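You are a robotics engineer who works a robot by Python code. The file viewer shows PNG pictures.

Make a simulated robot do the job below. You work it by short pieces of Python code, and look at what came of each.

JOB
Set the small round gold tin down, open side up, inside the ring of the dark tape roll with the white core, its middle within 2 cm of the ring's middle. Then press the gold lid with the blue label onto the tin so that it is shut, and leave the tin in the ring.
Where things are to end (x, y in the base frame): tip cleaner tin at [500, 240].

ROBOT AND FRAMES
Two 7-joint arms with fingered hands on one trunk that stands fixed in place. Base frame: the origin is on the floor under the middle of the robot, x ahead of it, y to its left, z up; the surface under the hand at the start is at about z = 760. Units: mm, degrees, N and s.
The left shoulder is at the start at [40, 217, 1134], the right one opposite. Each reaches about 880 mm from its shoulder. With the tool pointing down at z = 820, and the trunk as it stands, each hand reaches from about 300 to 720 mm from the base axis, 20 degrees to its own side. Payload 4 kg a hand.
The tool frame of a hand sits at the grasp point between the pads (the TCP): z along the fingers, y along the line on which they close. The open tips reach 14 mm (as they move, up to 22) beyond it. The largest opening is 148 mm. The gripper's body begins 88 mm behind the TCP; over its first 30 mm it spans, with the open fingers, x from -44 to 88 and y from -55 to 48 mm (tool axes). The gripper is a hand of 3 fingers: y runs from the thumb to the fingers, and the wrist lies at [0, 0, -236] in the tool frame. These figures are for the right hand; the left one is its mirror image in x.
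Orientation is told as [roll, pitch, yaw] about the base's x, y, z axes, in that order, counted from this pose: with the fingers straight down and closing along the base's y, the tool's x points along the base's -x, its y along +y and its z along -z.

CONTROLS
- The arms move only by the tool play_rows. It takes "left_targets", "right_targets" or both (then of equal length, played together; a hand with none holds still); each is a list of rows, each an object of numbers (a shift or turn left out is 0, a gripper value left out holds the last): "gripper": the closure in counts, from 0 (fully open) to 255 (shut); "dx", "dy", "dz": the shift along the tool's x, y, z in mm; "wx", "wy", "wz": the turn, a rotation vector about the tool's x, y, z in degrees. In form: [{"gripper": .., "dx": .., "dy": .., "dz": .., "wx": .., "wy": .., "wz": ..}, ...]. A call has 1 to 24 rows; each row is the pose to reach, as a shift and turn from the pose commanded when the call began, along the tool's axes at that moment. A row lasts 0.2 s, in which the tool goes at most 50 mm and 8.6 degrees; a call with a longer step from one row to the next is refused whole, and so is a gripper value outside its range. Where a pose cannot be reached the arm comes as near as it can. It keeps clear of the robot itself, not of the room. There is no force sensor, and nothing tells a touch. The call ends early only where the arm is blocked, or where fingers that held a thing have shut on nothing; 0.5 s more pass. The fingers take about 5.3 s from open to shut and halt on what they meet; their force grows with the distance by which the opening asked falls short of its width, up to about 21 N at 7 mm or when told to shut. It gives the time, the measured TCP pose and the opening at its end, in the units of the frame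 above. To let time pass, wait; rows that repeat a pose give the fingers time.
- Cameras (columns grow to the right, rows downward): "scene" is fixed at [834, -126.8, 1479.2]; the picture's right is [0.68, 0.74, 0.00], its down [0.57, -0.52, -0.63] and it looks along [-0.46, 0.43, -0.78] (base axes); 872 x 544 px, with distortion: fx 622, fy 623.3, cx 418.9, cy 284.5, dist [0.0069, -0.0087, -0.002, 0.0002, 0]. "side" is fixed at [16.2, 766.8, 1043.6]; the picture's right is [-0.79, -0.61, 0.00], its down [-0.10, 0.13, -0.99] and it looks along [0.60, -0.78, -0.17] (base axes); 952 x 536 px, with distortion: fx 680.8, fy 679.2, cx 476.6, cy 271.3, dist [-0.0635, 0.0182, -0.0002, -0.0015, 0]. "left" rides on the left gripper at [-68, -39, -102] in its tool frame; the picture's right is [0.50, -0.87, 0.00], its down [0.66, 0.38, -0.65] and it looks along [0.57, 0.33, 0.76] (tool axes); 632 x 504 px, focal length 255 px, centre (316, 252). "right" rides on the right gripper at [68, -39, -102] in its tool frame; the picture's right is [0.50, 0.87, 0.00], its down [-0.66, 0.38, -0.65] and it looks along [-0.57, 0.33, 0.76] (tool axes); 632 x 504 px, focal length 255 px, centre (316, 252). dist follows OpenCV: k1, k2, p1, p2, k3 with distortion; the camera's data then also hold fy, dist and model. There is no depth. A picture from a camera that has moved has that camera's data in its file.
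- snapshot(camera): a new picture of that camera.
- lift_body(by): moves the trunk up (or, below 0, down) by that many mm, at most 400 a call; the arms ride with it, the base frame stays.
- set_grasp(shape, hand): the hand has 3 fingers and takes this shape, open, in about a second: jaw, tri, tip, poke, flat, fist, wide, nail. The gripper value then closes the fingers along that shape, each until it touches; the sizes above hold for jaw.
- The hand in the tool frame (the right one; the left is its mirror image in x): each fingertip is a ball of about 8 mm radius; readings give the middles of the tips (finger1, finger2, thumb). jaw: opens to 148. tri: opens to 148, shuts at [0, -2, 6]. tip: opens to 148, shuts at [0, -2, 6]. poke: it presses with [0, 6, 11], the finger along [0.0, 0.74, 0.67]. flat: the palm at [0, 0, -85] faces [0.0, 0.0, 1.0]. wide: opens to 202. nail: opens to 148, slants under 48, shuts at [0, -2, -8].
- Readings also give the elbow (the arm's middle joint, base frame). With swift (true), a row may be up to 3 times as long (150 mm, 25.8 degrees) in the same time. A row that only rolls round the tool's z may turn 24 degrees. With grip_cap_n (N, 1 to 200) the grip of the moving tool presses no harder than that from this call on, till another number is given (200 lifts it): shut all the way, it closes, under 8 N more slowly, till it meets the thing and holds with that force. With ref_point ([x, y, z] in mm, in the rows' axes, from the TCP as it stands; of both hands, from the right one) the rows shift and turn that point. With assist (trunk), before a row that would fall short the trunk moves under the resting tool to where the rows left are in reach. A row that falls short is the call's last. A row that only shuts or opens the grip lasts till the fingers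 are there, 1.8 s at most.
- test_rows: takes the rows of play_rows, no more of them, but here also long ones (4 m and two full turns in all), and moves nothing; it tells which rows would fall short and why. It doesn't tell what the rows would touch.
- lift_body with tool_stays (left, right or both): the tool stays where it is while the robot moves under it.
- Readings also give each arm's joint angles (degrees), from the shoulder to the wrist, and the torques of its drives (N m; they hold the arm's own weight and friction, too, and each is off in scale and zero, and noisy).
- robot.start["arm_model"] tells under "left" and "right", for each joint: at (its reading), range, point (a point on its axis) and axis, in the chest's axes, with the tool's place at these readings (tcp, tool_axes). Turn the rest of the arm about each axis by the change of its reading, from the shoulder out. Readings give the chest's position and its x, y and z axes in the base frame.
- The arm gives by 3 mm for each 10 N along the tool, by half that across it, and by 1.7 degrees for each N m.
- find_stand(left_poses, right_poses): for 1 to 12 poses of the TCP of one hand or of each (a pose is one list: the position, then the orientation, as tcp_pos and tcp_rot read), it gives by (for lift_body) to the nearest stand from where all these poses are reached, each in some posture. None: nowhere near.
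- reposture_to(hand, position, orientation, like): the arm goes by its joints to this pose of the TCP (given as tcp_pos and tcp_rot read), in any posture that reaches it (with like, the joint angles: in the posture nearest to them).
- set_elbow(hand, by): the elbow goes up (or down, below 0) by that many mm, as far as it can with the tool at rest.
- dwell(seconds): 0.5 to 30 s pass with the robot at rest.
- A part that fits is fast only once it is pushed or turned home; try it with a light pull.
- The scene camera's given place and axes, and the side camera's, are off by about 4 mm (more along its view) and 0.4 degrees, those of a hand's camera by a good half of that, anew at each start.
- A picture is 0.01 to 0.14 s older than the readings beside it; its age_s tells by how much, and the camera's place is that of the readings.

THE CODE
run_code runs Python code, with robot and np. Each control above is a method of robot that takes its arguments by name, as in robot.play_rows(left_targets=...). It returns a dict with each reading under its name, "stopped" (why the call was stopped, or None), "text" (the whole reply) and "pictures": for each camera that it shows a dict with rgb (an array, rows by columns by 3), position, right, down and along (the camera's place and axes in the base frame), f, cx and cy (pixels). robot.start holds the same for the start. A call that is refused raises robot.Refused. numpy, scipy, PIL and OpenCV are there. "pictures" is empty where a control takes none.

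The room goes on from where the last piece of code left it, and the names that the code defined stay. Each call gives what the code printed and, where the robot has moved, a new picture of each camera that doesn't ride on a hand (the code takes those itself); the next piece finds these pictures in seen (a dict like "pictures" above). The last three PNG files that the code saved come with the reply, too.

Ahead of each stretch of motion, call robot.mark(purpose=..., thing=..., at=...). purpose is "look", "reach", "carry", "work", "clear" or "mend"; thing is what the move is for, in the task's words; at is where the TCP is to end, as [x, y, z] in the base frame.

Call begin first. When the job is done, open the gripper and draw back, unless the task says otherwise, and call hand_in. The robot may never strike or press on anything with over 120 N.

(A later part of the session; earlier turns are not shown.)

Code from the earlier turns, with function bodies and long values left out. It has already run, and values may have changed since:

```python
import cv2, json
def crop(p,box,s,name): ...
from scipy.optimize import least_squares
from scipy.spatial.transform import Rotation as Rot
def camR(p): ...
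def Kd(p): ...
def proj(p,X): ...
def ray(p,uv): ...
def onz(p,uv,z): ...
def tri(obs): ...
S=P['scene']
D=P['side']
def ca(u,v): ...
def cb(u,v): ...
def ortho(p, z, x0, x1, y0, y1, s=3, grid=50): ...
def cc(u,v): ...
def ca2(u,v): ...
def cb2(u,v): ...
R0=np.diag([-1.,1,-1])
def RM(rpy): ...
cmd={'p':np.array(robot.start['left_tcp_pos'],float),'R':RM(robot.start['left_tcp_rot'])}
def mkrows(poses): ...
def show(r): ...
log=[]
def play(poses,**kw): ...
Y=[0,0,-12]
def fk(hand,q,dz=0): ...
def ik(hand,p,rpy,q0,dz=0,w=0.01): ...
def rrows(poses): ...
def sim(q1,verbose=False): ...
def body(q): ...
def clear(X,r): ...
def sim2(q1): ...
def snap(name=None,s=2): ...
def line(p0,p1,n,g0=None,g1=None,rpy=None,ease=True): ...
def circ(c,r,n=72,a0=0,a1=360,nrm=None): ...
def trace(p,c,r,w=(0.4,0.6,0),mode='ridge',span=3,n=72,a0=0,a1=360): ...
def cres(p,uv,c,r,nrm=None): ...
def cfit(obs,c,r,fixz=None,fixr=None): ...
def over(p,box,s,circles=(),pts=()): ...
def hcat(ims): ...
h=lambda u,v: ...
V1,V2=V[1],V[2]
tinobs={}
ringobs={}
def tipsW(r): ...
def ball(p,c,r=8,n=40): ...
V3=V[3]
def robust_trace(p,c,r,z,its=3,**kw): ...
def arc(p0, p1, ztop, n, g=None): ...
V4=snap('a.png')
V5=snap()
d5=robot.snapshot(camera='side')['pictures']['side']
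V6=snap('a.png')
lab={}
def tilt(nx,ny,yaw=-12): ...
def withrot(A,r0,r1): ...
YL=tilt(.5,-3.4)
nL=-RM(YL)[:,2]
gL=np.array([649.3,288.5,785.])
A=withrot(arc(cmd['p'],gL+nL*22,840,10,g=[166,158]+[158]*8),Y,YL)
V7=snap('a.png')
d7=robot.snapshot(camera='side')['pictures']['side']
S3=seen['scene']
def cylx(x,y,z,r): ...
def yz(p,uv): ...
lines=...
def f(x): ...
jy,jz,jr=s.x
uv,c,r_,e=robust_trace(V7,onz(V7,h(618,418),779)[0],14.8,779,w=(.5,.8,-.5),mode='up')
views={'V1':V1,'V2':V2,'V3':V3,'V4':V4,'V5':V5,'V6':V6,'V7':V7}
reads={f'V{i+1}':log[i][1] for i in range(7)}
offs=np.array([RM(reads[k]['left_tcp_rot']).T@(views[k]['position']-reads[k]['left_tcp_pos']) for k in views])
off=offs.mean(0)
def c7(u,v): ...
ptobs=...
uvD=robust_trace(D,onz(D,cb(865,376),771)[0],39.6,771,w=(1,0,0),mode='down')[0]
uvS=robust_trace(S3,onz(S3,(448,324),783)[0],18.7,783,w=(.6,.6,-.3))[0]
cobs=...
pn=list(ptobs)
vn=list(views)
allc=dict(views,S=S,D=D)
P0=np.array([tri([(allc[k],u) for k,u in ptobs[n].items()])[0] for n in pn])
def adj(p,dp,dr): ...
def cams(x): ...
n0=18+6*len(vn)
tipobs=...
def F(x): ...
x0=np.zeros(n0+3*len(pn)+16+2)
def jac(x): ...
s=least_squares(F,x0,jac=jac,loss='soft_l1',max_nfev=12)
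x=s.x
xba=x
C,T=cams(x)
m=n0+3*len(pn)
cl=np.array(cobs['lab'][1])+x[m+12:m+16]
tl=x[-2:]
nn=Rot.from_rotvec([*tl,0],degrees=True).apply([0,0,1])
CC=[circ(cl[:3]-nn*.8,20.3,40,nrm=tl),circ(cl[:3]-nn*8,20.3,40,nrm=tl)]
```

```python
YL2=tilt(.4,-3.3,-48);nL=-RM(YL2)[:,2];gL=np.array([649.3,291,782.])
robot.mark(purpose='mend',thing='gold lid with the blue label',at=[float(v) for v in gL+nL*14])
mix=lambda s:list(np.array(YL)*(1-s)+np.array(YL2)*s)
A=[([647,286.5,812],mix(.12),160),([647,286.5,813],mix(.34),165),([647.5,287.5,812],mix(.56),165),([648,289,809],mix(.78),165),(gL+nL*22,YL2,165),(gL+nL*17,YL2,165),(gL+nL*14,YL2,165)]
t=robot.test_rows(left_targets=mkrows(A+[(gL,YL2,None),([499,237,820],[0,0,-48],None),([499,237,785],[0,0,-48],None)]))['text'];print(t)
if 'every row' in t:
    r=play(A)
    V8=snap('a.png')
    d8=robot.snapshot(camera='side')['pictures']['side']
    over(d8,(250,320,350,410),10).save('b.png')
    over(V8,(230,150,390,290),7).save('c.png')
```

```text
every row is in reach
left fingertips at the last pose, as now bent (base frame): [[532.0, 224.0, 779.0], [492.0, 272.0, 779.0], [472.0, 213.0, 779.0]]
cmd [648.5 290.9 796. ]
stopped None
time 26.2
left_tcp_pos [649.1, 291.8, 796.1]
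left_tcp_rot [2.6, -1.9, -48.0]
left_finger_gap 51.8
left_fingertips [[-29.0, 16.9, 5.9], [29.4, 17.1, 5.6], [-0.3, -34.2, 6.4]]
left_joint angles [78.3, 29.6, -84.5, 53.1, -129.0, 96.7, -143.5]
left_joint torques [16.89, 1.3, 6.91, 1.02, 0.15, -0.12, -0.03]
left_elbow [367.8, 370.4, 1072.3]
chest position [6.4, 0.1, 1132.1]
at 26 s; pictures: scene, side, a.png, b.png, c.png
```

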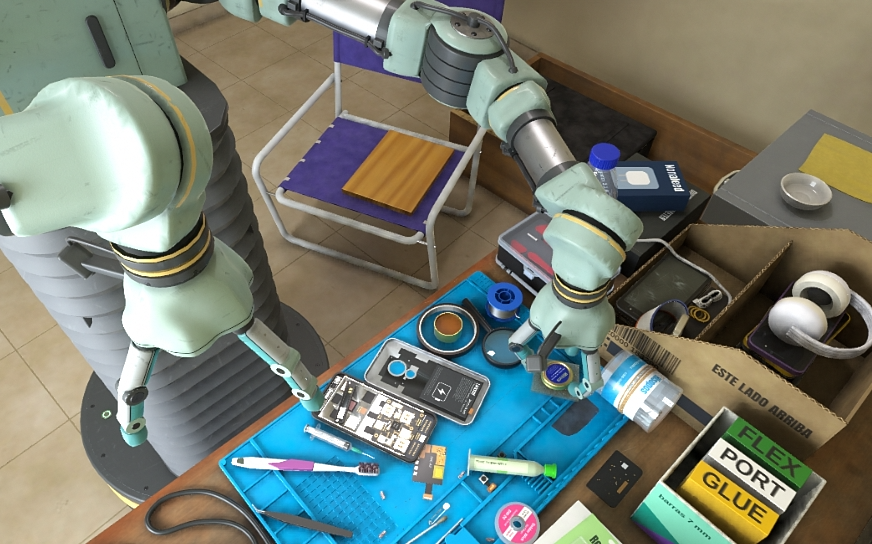

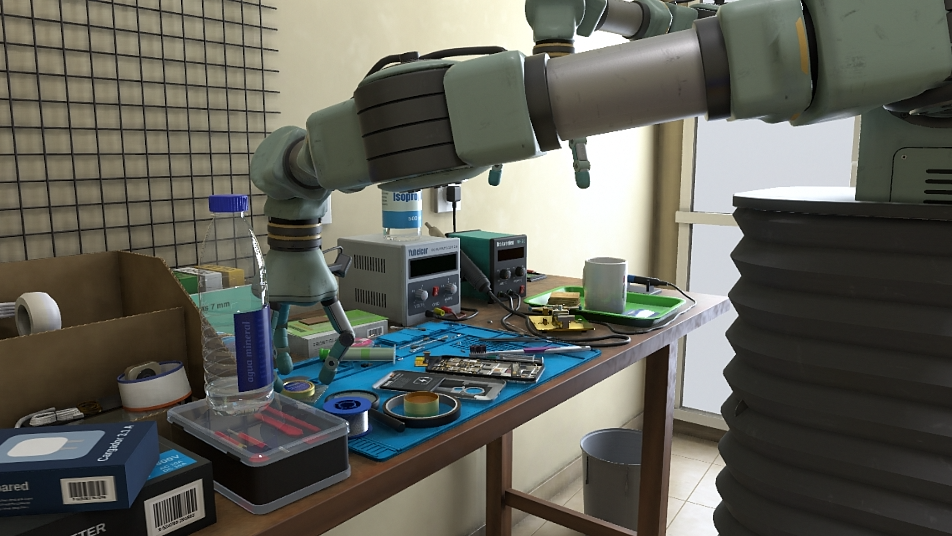

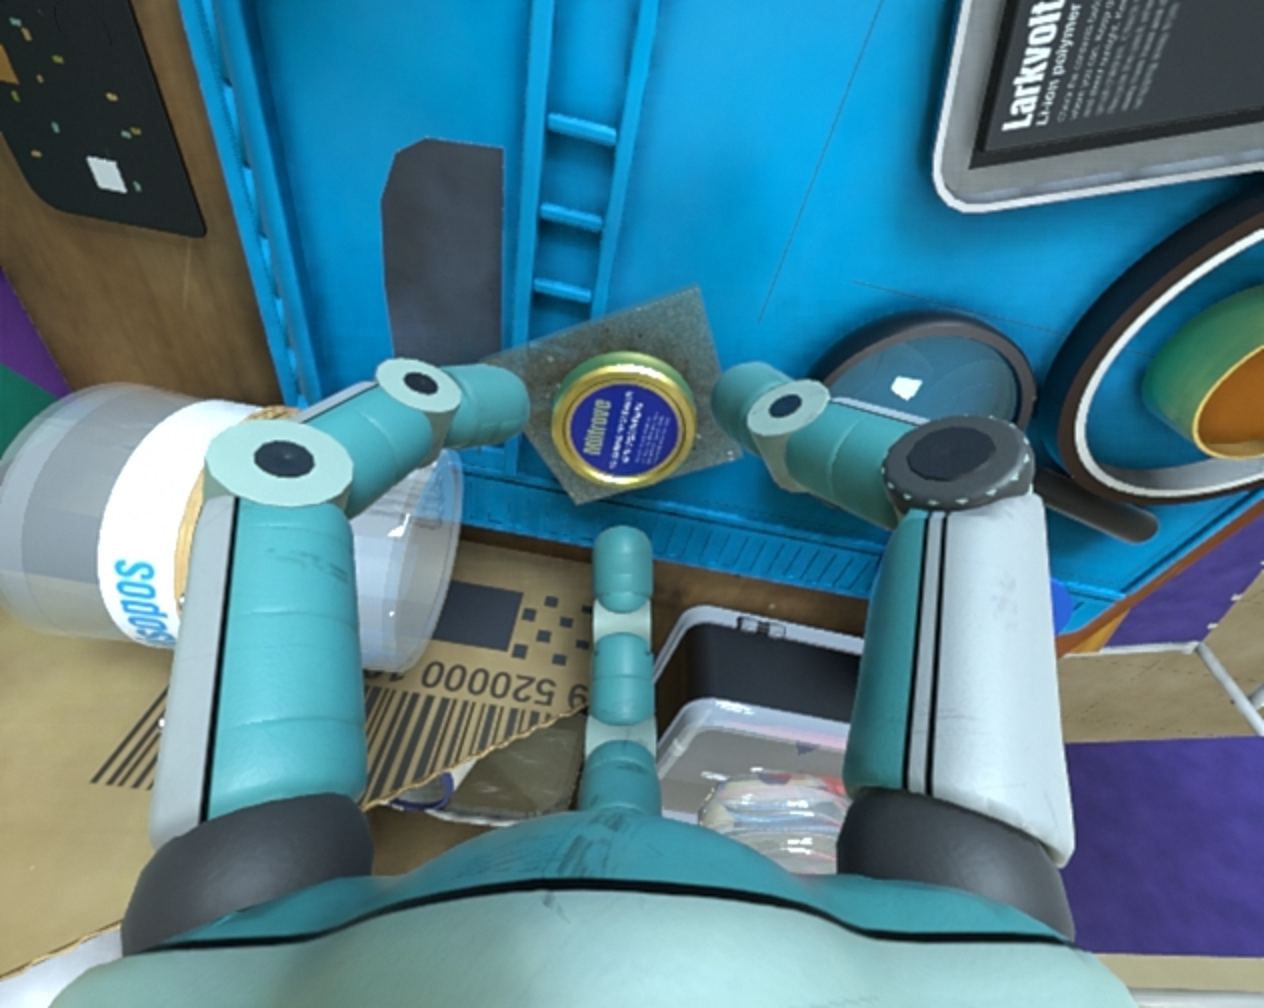

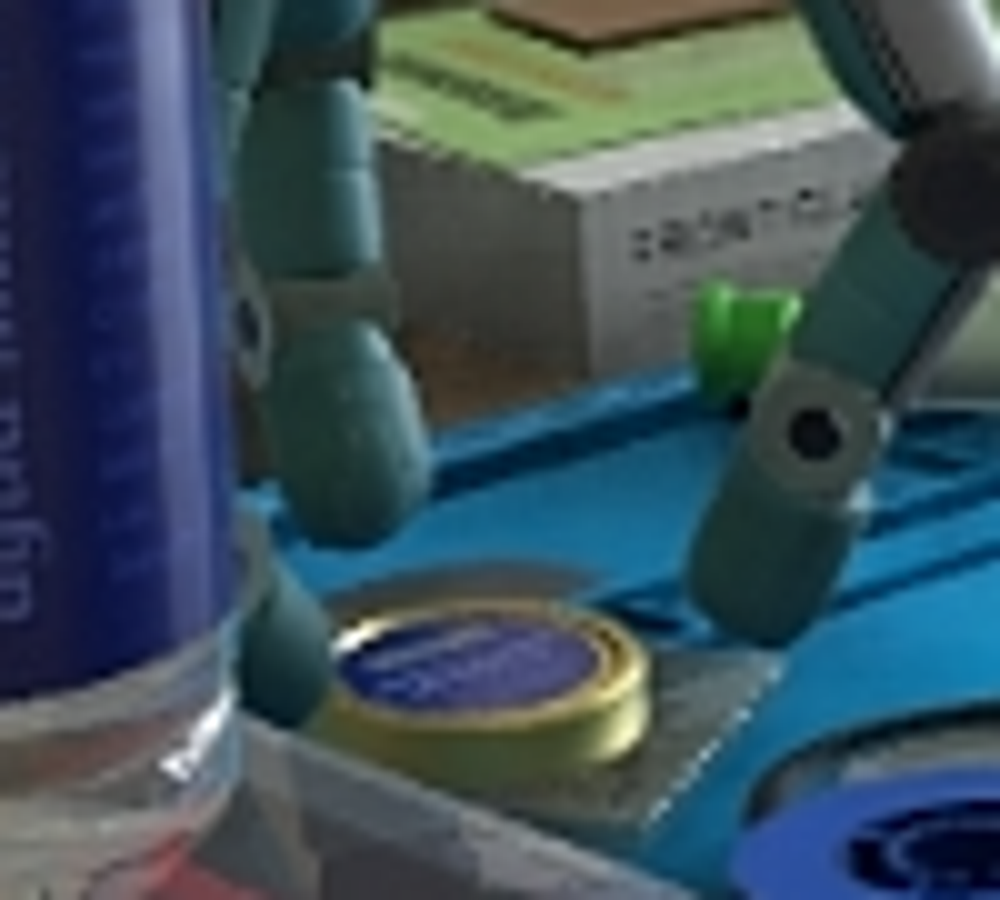

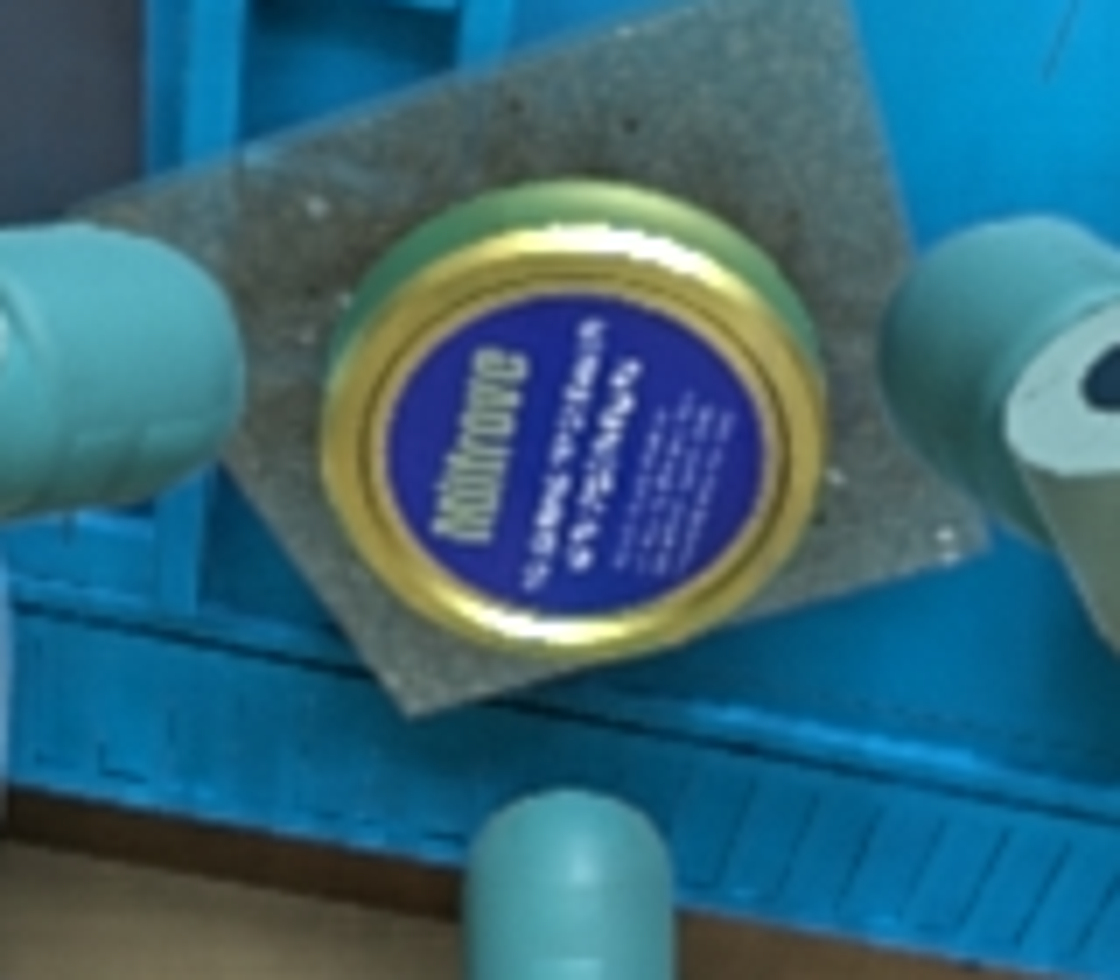

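```python
Mt=np.mean([camR(views[k])@RM(reads[k]['left_tcp_rot']) for k in views],0)
def handcam(p):
    M=Mt@Rot.from_rotvec(xba[15:18],degrees=True).as_matrix().T@R0.T
    pos=R0@(off+xba[12:15])+M[0]*0.9
    return dict(rgb=p['rgb'],position=pos,right=M[0],down=M[1],along=M[2],f=p['f'],cx=p['cx'],cy=p['cy'])
def lidfit(p,u):
    q=handcam(p);im=p['rgb'].astype(int)
    m=((im[...,2]-im[...,1]>35)&(abs(im[...,0]-im[...,1])<30)).astype(np.uint8)
    m=cv2.morphologyEx(m,cv2.MORPH_CLOSE,np.ones((7,7),np.uint8));n,L,st,ce=cv2.connectedComponentsWithStats(m)
    i=min([k for k in range(1,n) if st[k,4]>500],key=lambda k:np.linalg.norm(ce[k]-u))
    cn=max(cv2.findContours((L==i).astype(np.uint8),cv2.RETR_EXTERNAL,cv2.CHAIN_APPROX_NONE)[0],key=len)[:,0].astype(float)
    def fit(uv,x0,tl):
        f=lambda x:cres(q,uv,x[:3]-100,14.92,x[3:5]-100 if tl else None)
        s=least_squares(f,np.array(x0)+100,loss='soft_l1',f_scale=.3,diff_step=1e-4);return s.x-100,np.median(abs(s.fun))
    c,_=fit(cn,onz(q,ce[i],-10)[0],False)
    for it in range(2):
        uv=trace(q,c,14.92,w=(.5,.8,-.5),mode='up',span=2.5,n=120);c,e=fit(uv,c,False)
    ct,e2=fit(uv,np.r_[c,0,0],True);print('lid in hand',c.round(2),round(e,2),'with tilt',ct.round(2),round(e2,2));return ct
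def tinfit(p,uv):
    q=handcam(p);s=least_squares(lambda x:cres(q,uv,x-100,18.76),onz(q,uv.mean(0),-10)[0]+100,loss='soft_l1',f_scale=.3,diff_step=1e-4);return s.x-100
print('tin in hand',tinfit(V3,tinobs['V3']),tinfit(V4,tinobs['V4']),tinfit(V6,tinobs['V6']),tinfit(V2,tinobs['V2']))
lidfit(V7,h(618,418));c8=lidfit(V8,h(624,430))
print(V8['position']-RM(r['left_tcp_rot'])@off)
q=handcam(V8);over(q,(180,160,440,330),5,[ball(q,R0@c) for c in np.array(r['left_fingertips'])]).save('a.png')
```

```text
tin in hand [-0.9781841   2.50588784 -1.22226318] [-1.20832239  2.81233143 -1.97530423] [ -1.5506235    2.2530764  -32.44675829] [  1.50455026   1.95479357 -38.92114507]
lid in hand [ -2.83   4.55 -31.57] 0.19 with tilt [ -3.11   4.72 -32.09   1.95   0.04] 0.11
lid in hand [  0.34   0.06 -16.77] 0.1 with tilt [  0.12   0.19 -17.15   1.07   0.31] 0.12
[648.88651112 290.13676563 795.06639743]
at 26 s; pictures: a.png
```

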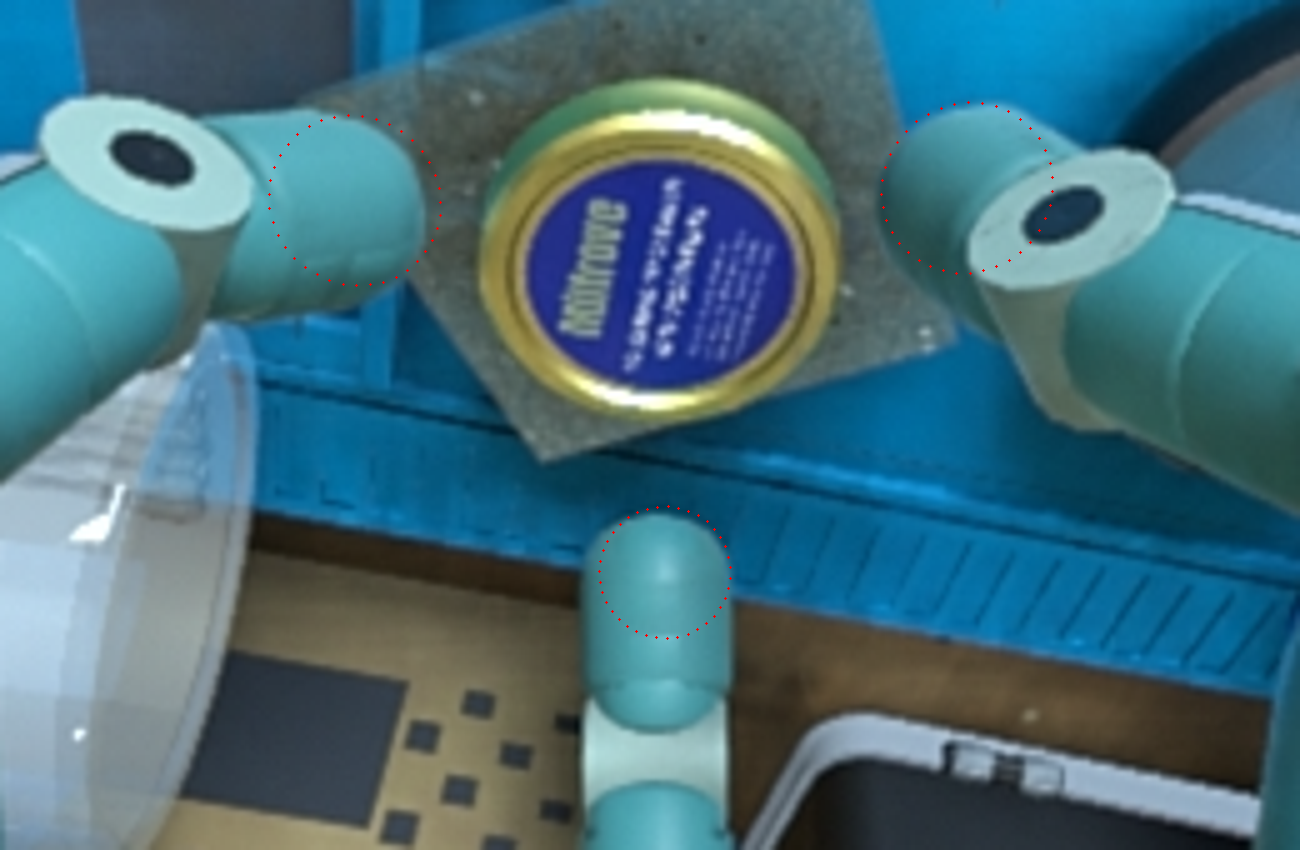

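```python
gL=cmd['p']-nL*12.2+np.array([-.3,-.4,0])
robot.mark(purpose='reach',thing='gold lid with the blue label',at=[float(v) for v in gL])
r=play(line(cmd['p'],gL,3,165,171,rpy=YL2))
V9=snap();c9=lidfit(V9,h(624,460))
d9=robot.snapshot(camera='side')['pictures']['side']
ok=(-6.2<c9[2]<-3) and np.hypot(c9[0],c9[1]-1)<2.5
if ok:
    r=play([(gL,YL2,255)],grip_cap_n=7)
V10=snap('a.png');c10=lidfit(V10,h(624,460))
d10=robot.snapshot(camera='side')['pictures']['side']
hcat([over(d9,(260,335,350,410),8),over(d10,(260,335,350,410),8)]).save('b.png')
hcat([over(V9,(240,160,380,290),5),over(V10,(240,160,380,290),5)]).save('c.png')
```

```text
cmd [648.9 290.6 783.8]
stopped None
time 27.8
left_tcp_pos [649.8, 290.6, 784.1]
left_tcp_rot [2.7, -2.1, -47.8]
left_finger_gap 49.0
left_fingertips [[-27.8, 16.3, 6.2], [28.2, 15.8, 5.9], [-0.1, -32.7, 5.7]]
left_joint angles [77.3, 29.0, -84.4, 51.9, -128.9, 95.3, -143.4]
left_joint torques [16.44, 2.01, 5.84, 0.82, 0.25, -0.05, 0.09]
left_elbow [364.7, 366.8, 1061.7]
chest position [6.2, 0.0, 1132.1]
lid in hand [-0.19  0.4  -5.69] 0.1 with tilt [-0.35  0.51 -5.95  0.31  0.49] 0.13
cmd [648.9 290.6 783.8]
stopped None
time 29.6
left_tcp_pos [649.3, 290.7, 784.0]
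left_tcp_rot [2.6, -2.1, -47.8]
left_finger_gap 36.6
left_fingertips [[-16.2, 9.5, 5.2], [22.9, 14.1, 5.7], [-0.1, -28.1, 4.8]]
left_joint angles [77.3, 29.1, -84.4, 51.9, -128.9, 95.4, -143.4]
left_joint torques [15.87, 1.49, 4.97, 1.25, 0.34, 0.31, -0.03]
left_elbow [364.7, 366.8, 1061.7]
chest position [6.2, 0.0, 1132.1]
lid in hand [-4.81 -1.2  -6.24] 0.1 with tilt [-4.99 -1.11 -6.49  1.18  0.06] 0.12
at 30 s; pictures: scene, side, a.png, b.png, c.png
```

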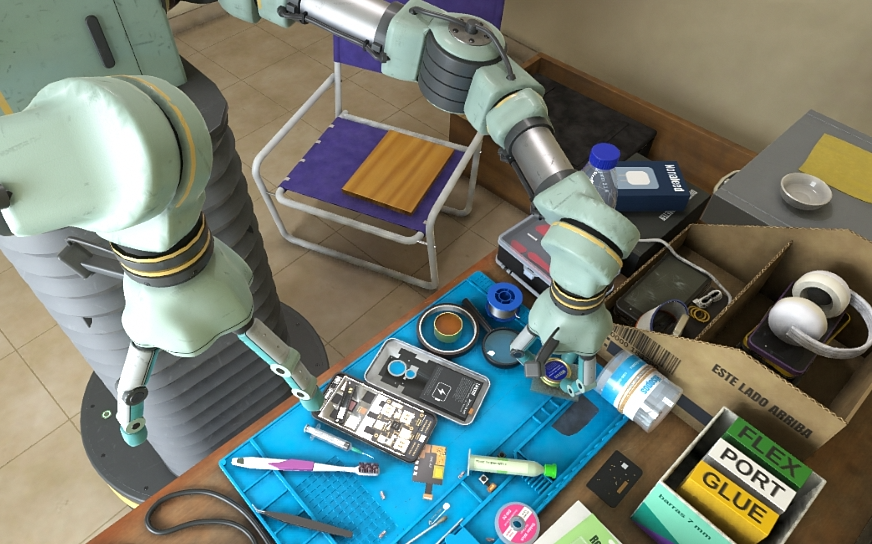

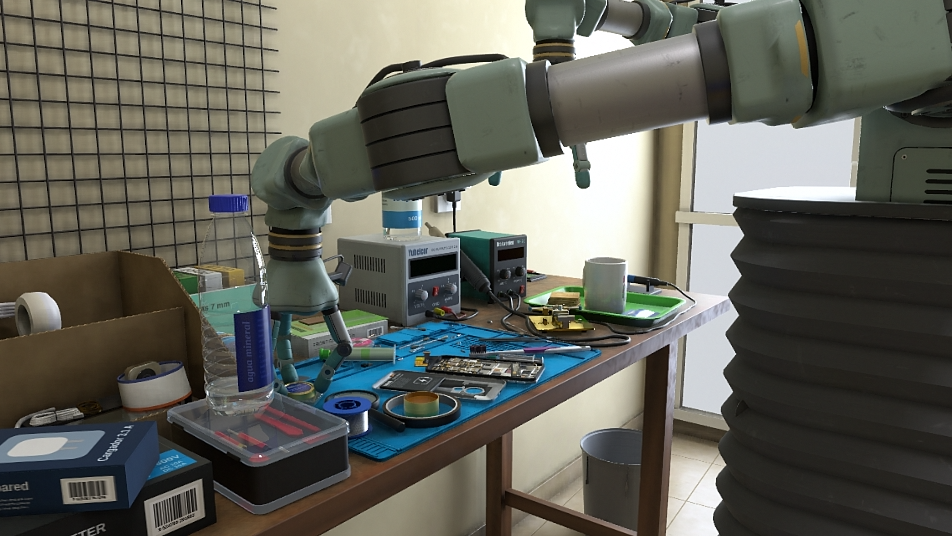

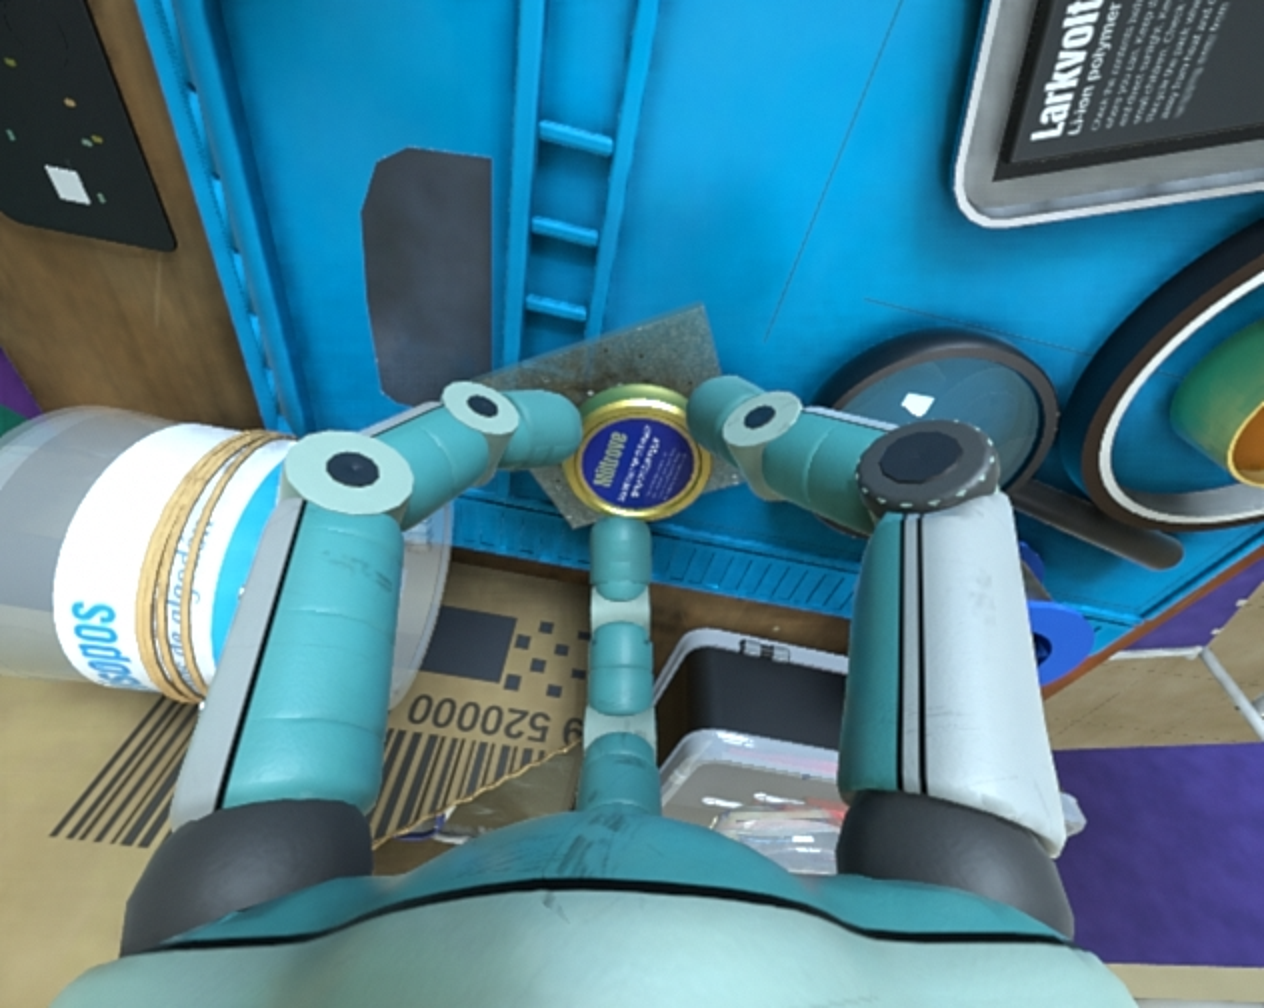

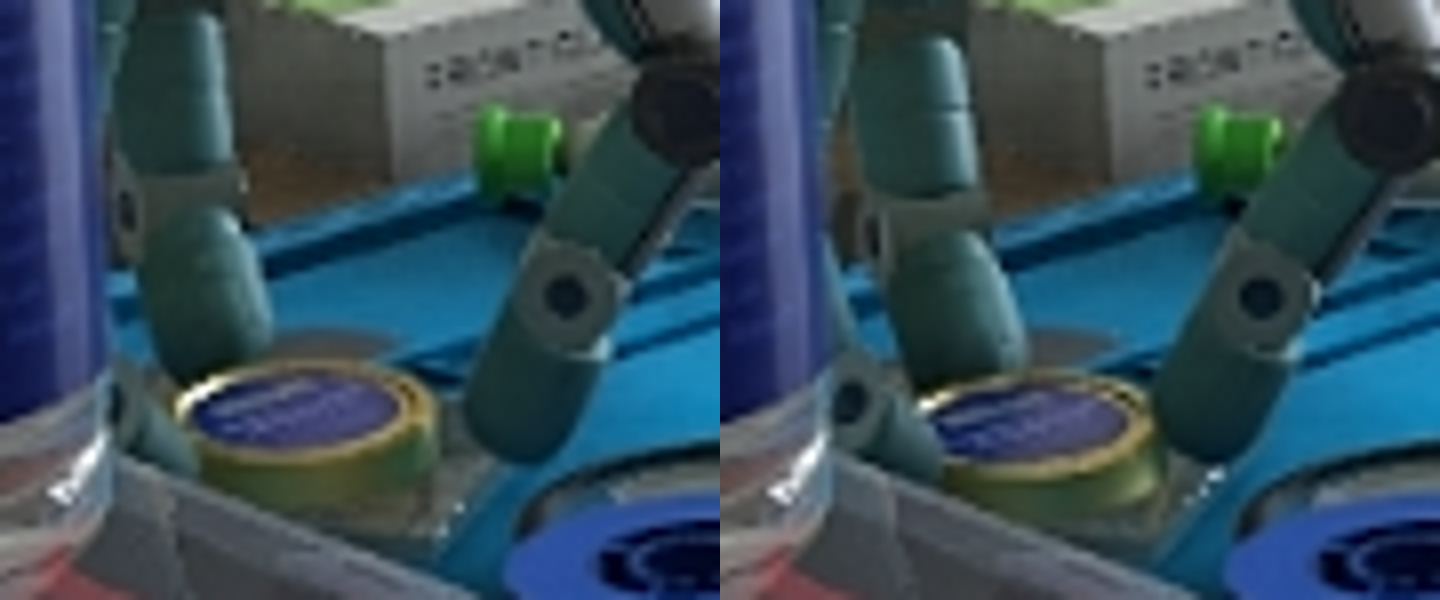

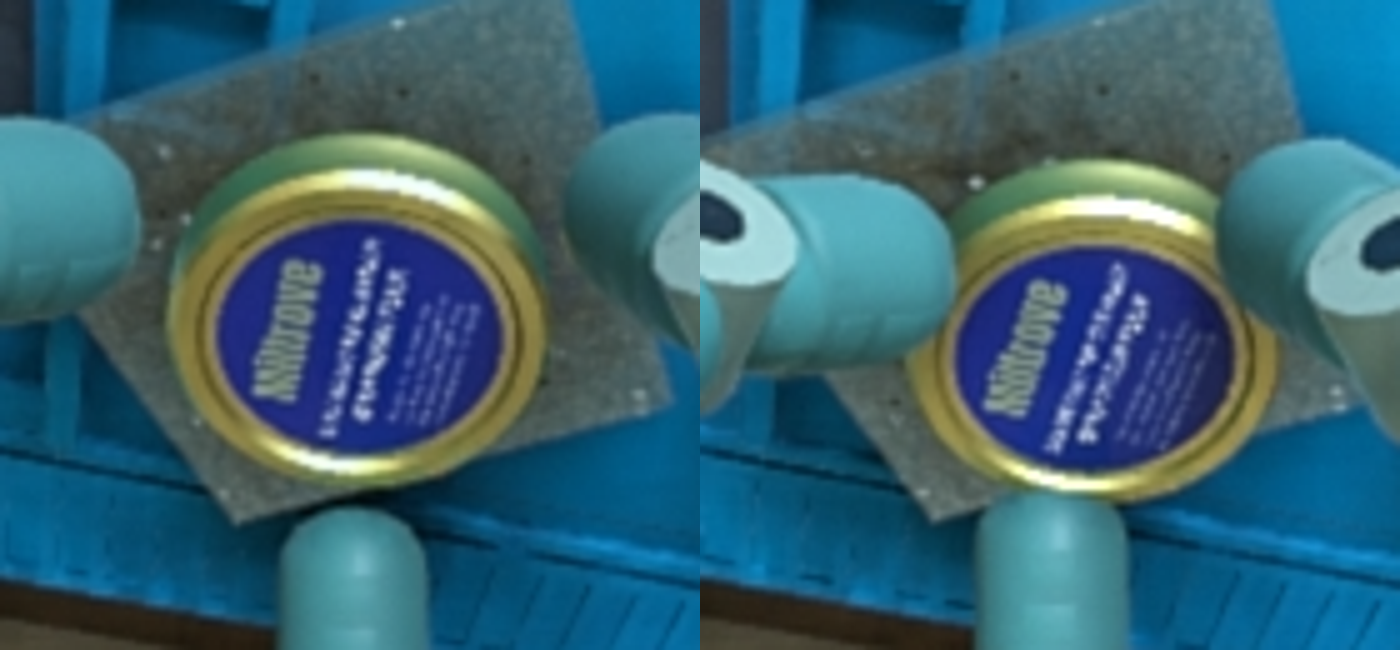

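```python
robot.mark(purpose='carry',thing='gold lid with the blue label',at=[503,236,792])
r=play(line(cmd['p'],gL+nL*10,3,rpy=YL2))
V11=snap('a.png');c11=lidfit(V11,h(630,460))
d11=robot.snapshot(camera='side')['pictures']['side']
hcat([over(d10,(260,335,350,410),8),over(d11,(260,335,350,410),8)]).save('b.png')
hcat([over(V10,(240,160,380,290),5),over(V11,(240,160,380,290),5)]).save('c.png')
```

```text
cmd [648.3 290.5 793.8]
stopped None
time 30.8
left_tcp_pos [648.7, 290.5, 795.1]
left_tcp_rot [2.6, -1.9, -47.8]
left_finger_gap 35.3
left_fingertips [[-14.5, 7.0, 3.9], [19.8, 10.9, 4.5], [0.1, -23.9, 4.3]]
left_joint angles [78.3, 29.8, -84.8, 53.7, -128.9, 96.5, -142.9]
left_joint torques [17.89, 1.01, 6.04, 0.13, 0.26, -0.04, -0.04]
left_elbow [364.0, 372.8, 1070.6]
chest position [6.2, 0.1, 1132.0]
lid in hand [ -8.56   0.61 -19.34] 0.71 with tilt [-11.77   2.18 -24.21   5.17  10.43] 0.27
at 31 s; pictures: scene, side, a.png, b.png, c.png
```

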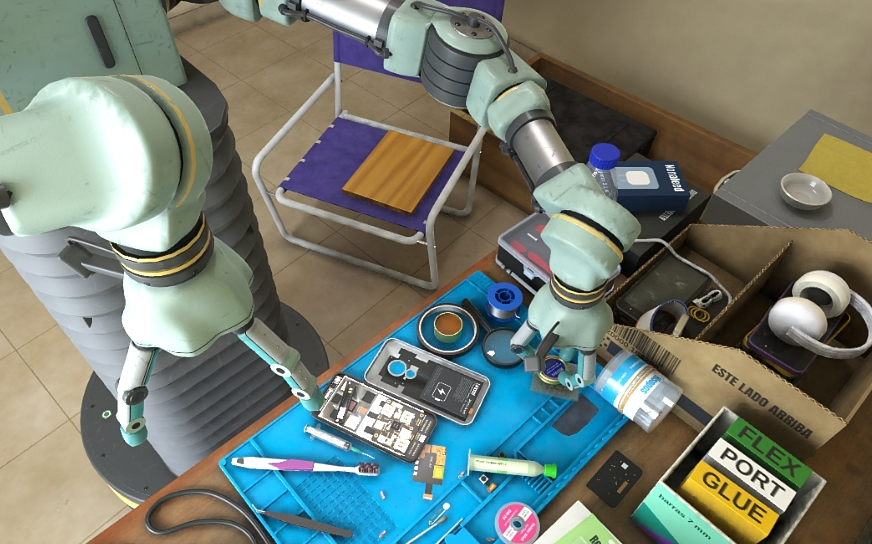

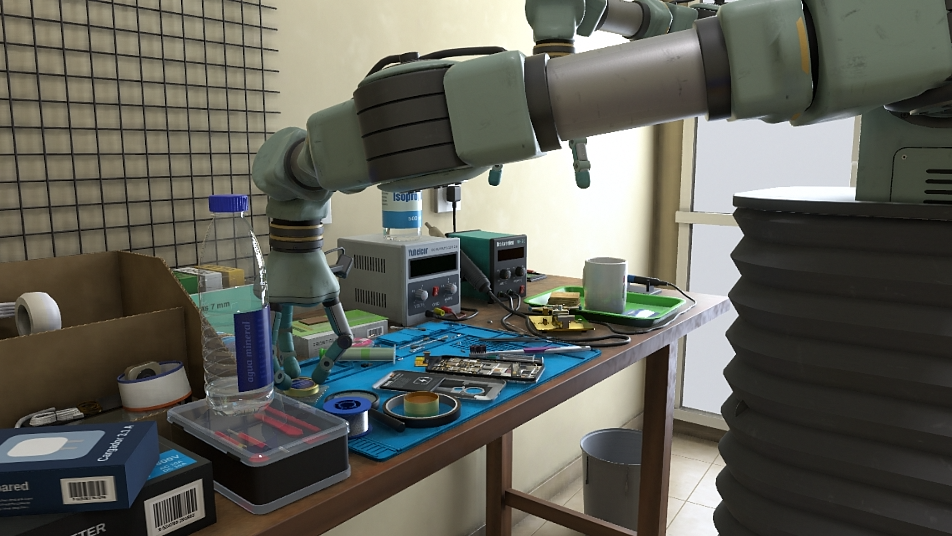

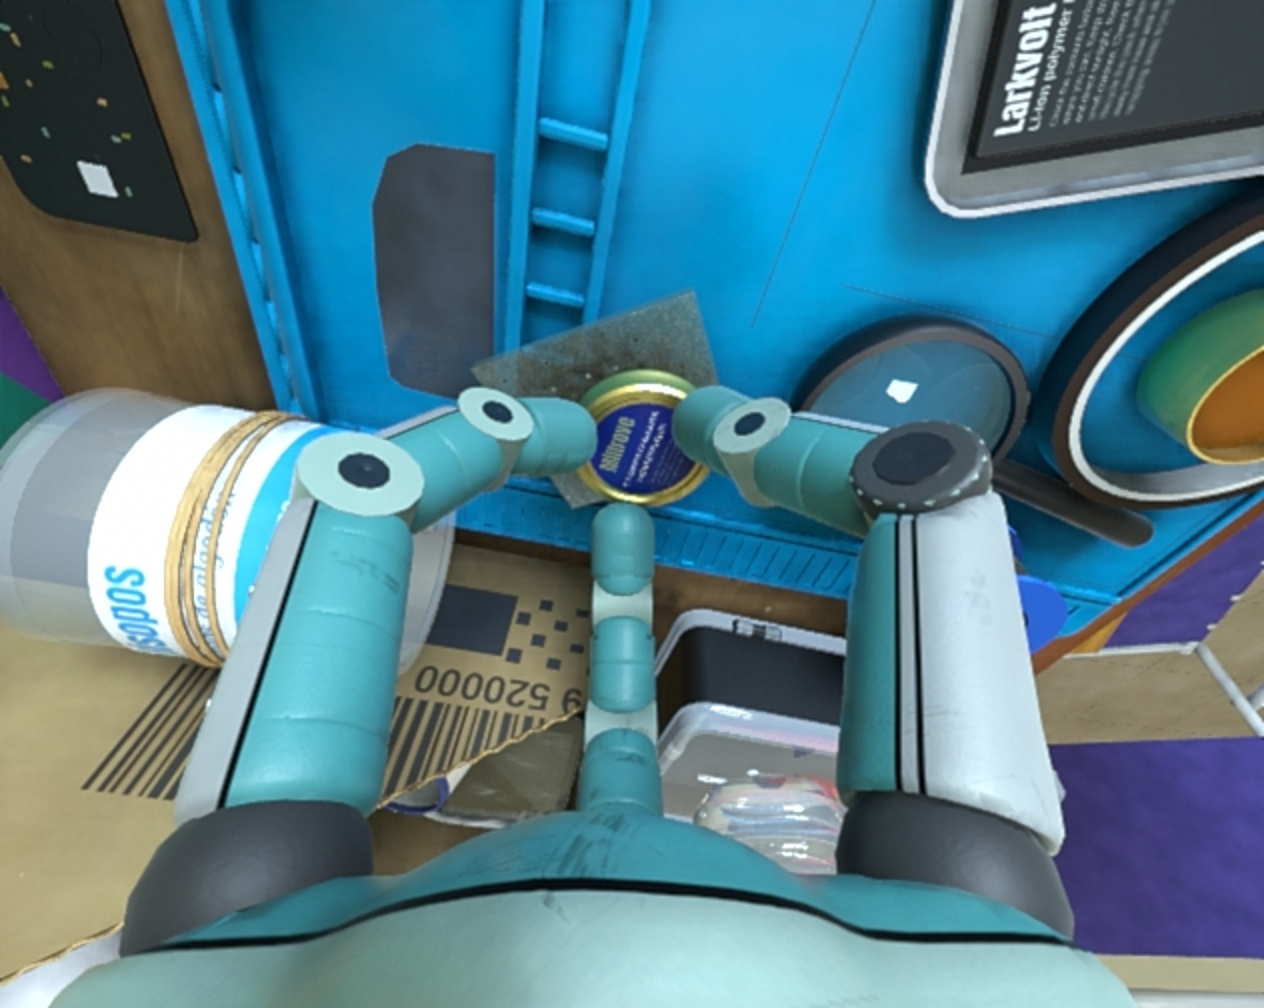

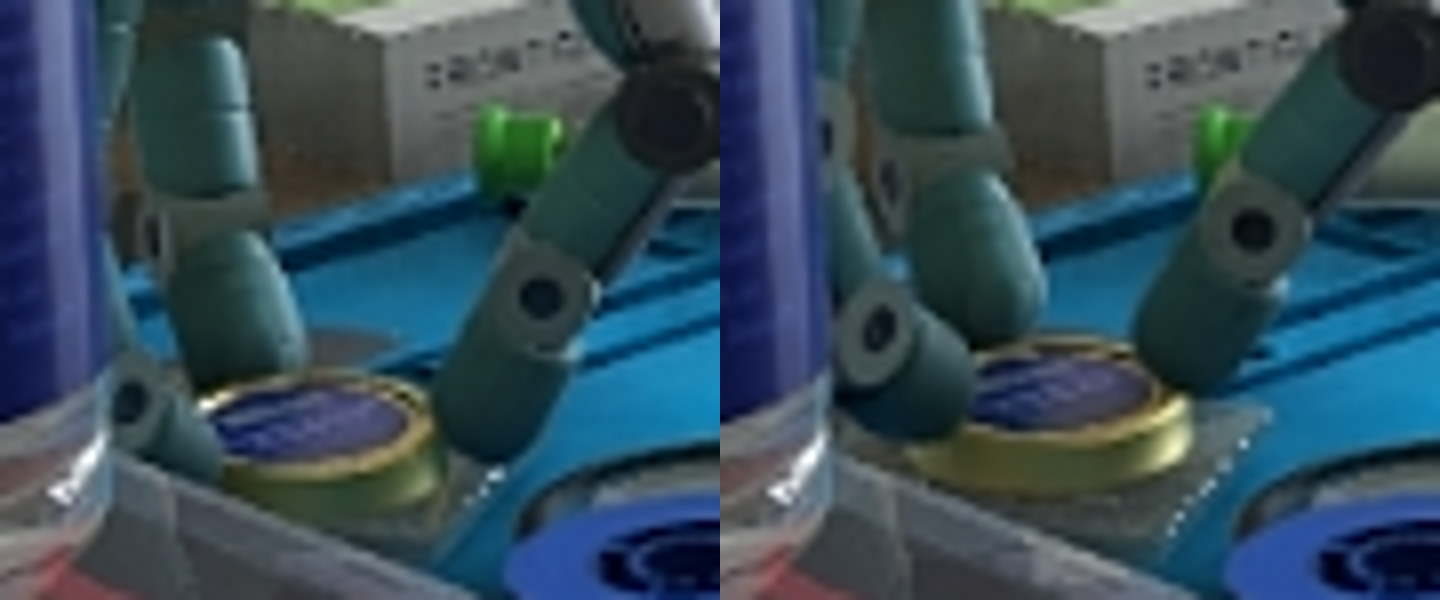

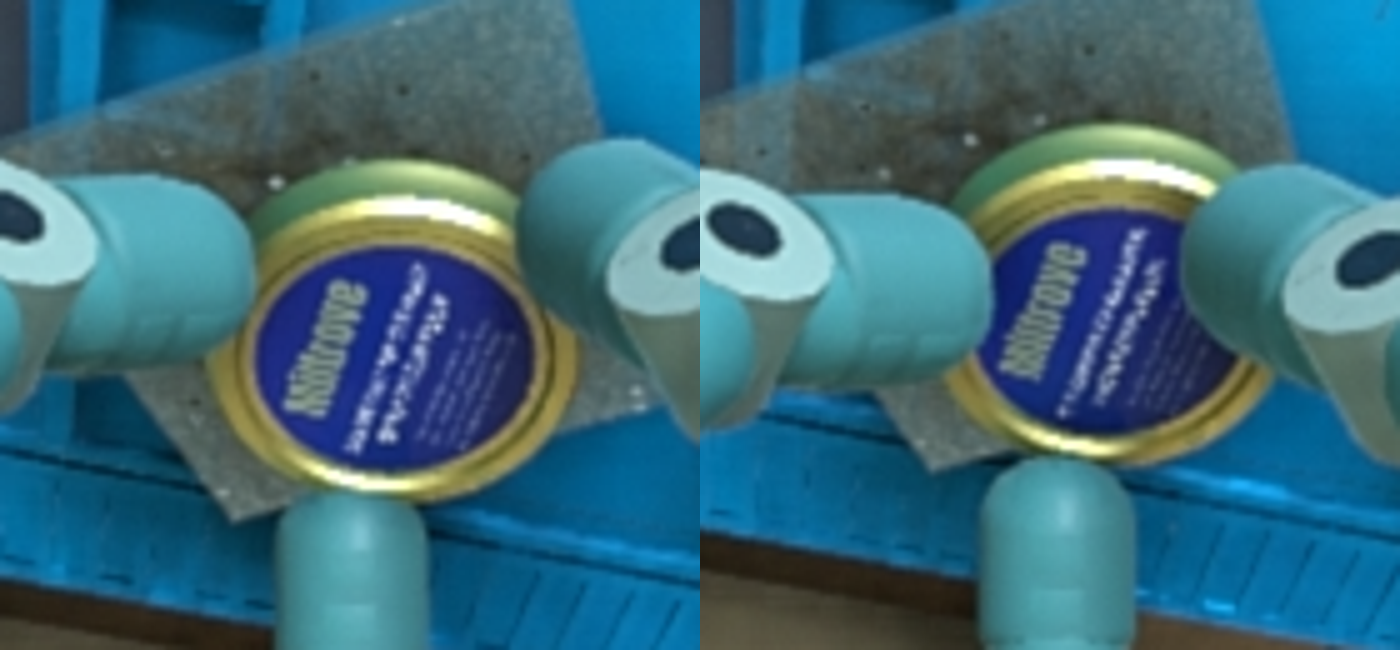

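```python
Dc=C['D']
def wd(d): q=dict(Dc);q['rgb']=np.clip(d['rgb']*1.5,0,255).astype(np.uint8);return q
CC=[circ(cl[:3]-nn*.8,20.3,40,nrm=tl),circ(cl[:3]-nn*8.3,20.3,40,nrm=tl)]
over(wd(d9),(275,360,340,410),18,CC+[ball(Dc,c,n=30) for c in tipsW(log[8][1])]).save('a.png')
hcat([over(wd(d10),(275,360,340,410),12,[ball(Dc,c,n=30) for c in tipsW(log[9][1])]),over(wd(d5),(390,375,455,425),12,[ball(Dc,c,n=30) for c in tipsW(log[4][1])]+[circ([500.1,239.2,783.6],19.3,40)])]).save('b.png')
V12=snap();q=handcam(V12)
for z in (-16,-17,-18):
    uv,c,r_,e=robust_trace(q,onz(q,(321,223),z)[0],14.92,z,its=4,w=(.5,.8,-.5),mode='up',n=120);print(c,r_,e,len(uv))
over(q,(240,160,380,290),7,[ball(q,R0@c) for c in np.array(r['left_fingertips'])],pts=[uv]).save('c.png')
for p,rr in ((V8,log[7][1]),(V9,log[8][1]),(V10,log[9][1]),(V11,log[10][1])): print(p['position']-RM(rr['left_tcp_rot'])@off,rr['left_tcp_pos'])
print(r['text'])
```

```text
[ -7.34848639  -1.73495152 -16.        ] 15.461800496906662 0.11516296057459152 72
[ -7.96300592  -1.41015439 -17.        ] 15.592119635296712 0.1156808028051799 72
[ -8.57781124  -1.08492424 -18.        ] 15.72231337807909 0.11516609045333934 72
[648.88651112 290.13676563 795.06639743] [649.1, 291.8, 796.1]
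[651.59117958 290.15427772 784.12151751] [649.8, 290.6, 784.1]
[651.16242375 290.03376052 783.94538216] [649.3, 290.7, 784.0]
[648.2201077  289.5009979  793.56639743] [648.7, 290.5, 795.1]
time: 30.8
left_tcp_pos: [648.7, 290.5, 795.1]
left_tcp_rot: [2.6, -1.9, -47.8]
left_finger_gap: 35.3
left_shape: jaw
left_fingertips: [[-14.5, 7.0, 3.9], [19.8, 10.9, 4.5], [0.1, -23.9, 4.3]]
left_joint angles: [78.3, 29.8, -84.8, 53.7, -128.9, 96.5, -142.9]
left_joint torques: [17.89, 1.01, 6.04, 0.13, 0.26, -0.04, -0.04]
left_elbow: [364.0, 372.8, 1070.6]
right_tcp_pos: [518.5, -62.2, 1016.8]
right_tcp_rot: [0.0, 0.2, 0.1]
right_finger_gap: 148.1
right_shape: jaw
right_fingertips: [[71.5, 40.5, 5.8], [-70.7, 41.3, 6.3], [-0.1, -82.5, 6.4]]
right_joint angles: [106.1, 19.3, -92.6, 87.2, -113.0, 114.5, 120.1]
right_joint torques: [15.67, 1.39, 9.41, -0.61, -0.16, -0.25, 0.35]
right_elbow: [381.1, -306.9, 1230.0]
left joints allow a turn about the tool's z of: [30.0, -330.0]
trunk travel left (down, up): [-305.0, 201.0]
chest position: [6.2, 0.1, 1132.0]
chest axes: [[1.0, 0.0, -0.0052], [0.0, 1.0, -0.0007], [0.0052, 0.0007, 1.0]]
at 31 s; pictures: a.png, b.png, c.png
```

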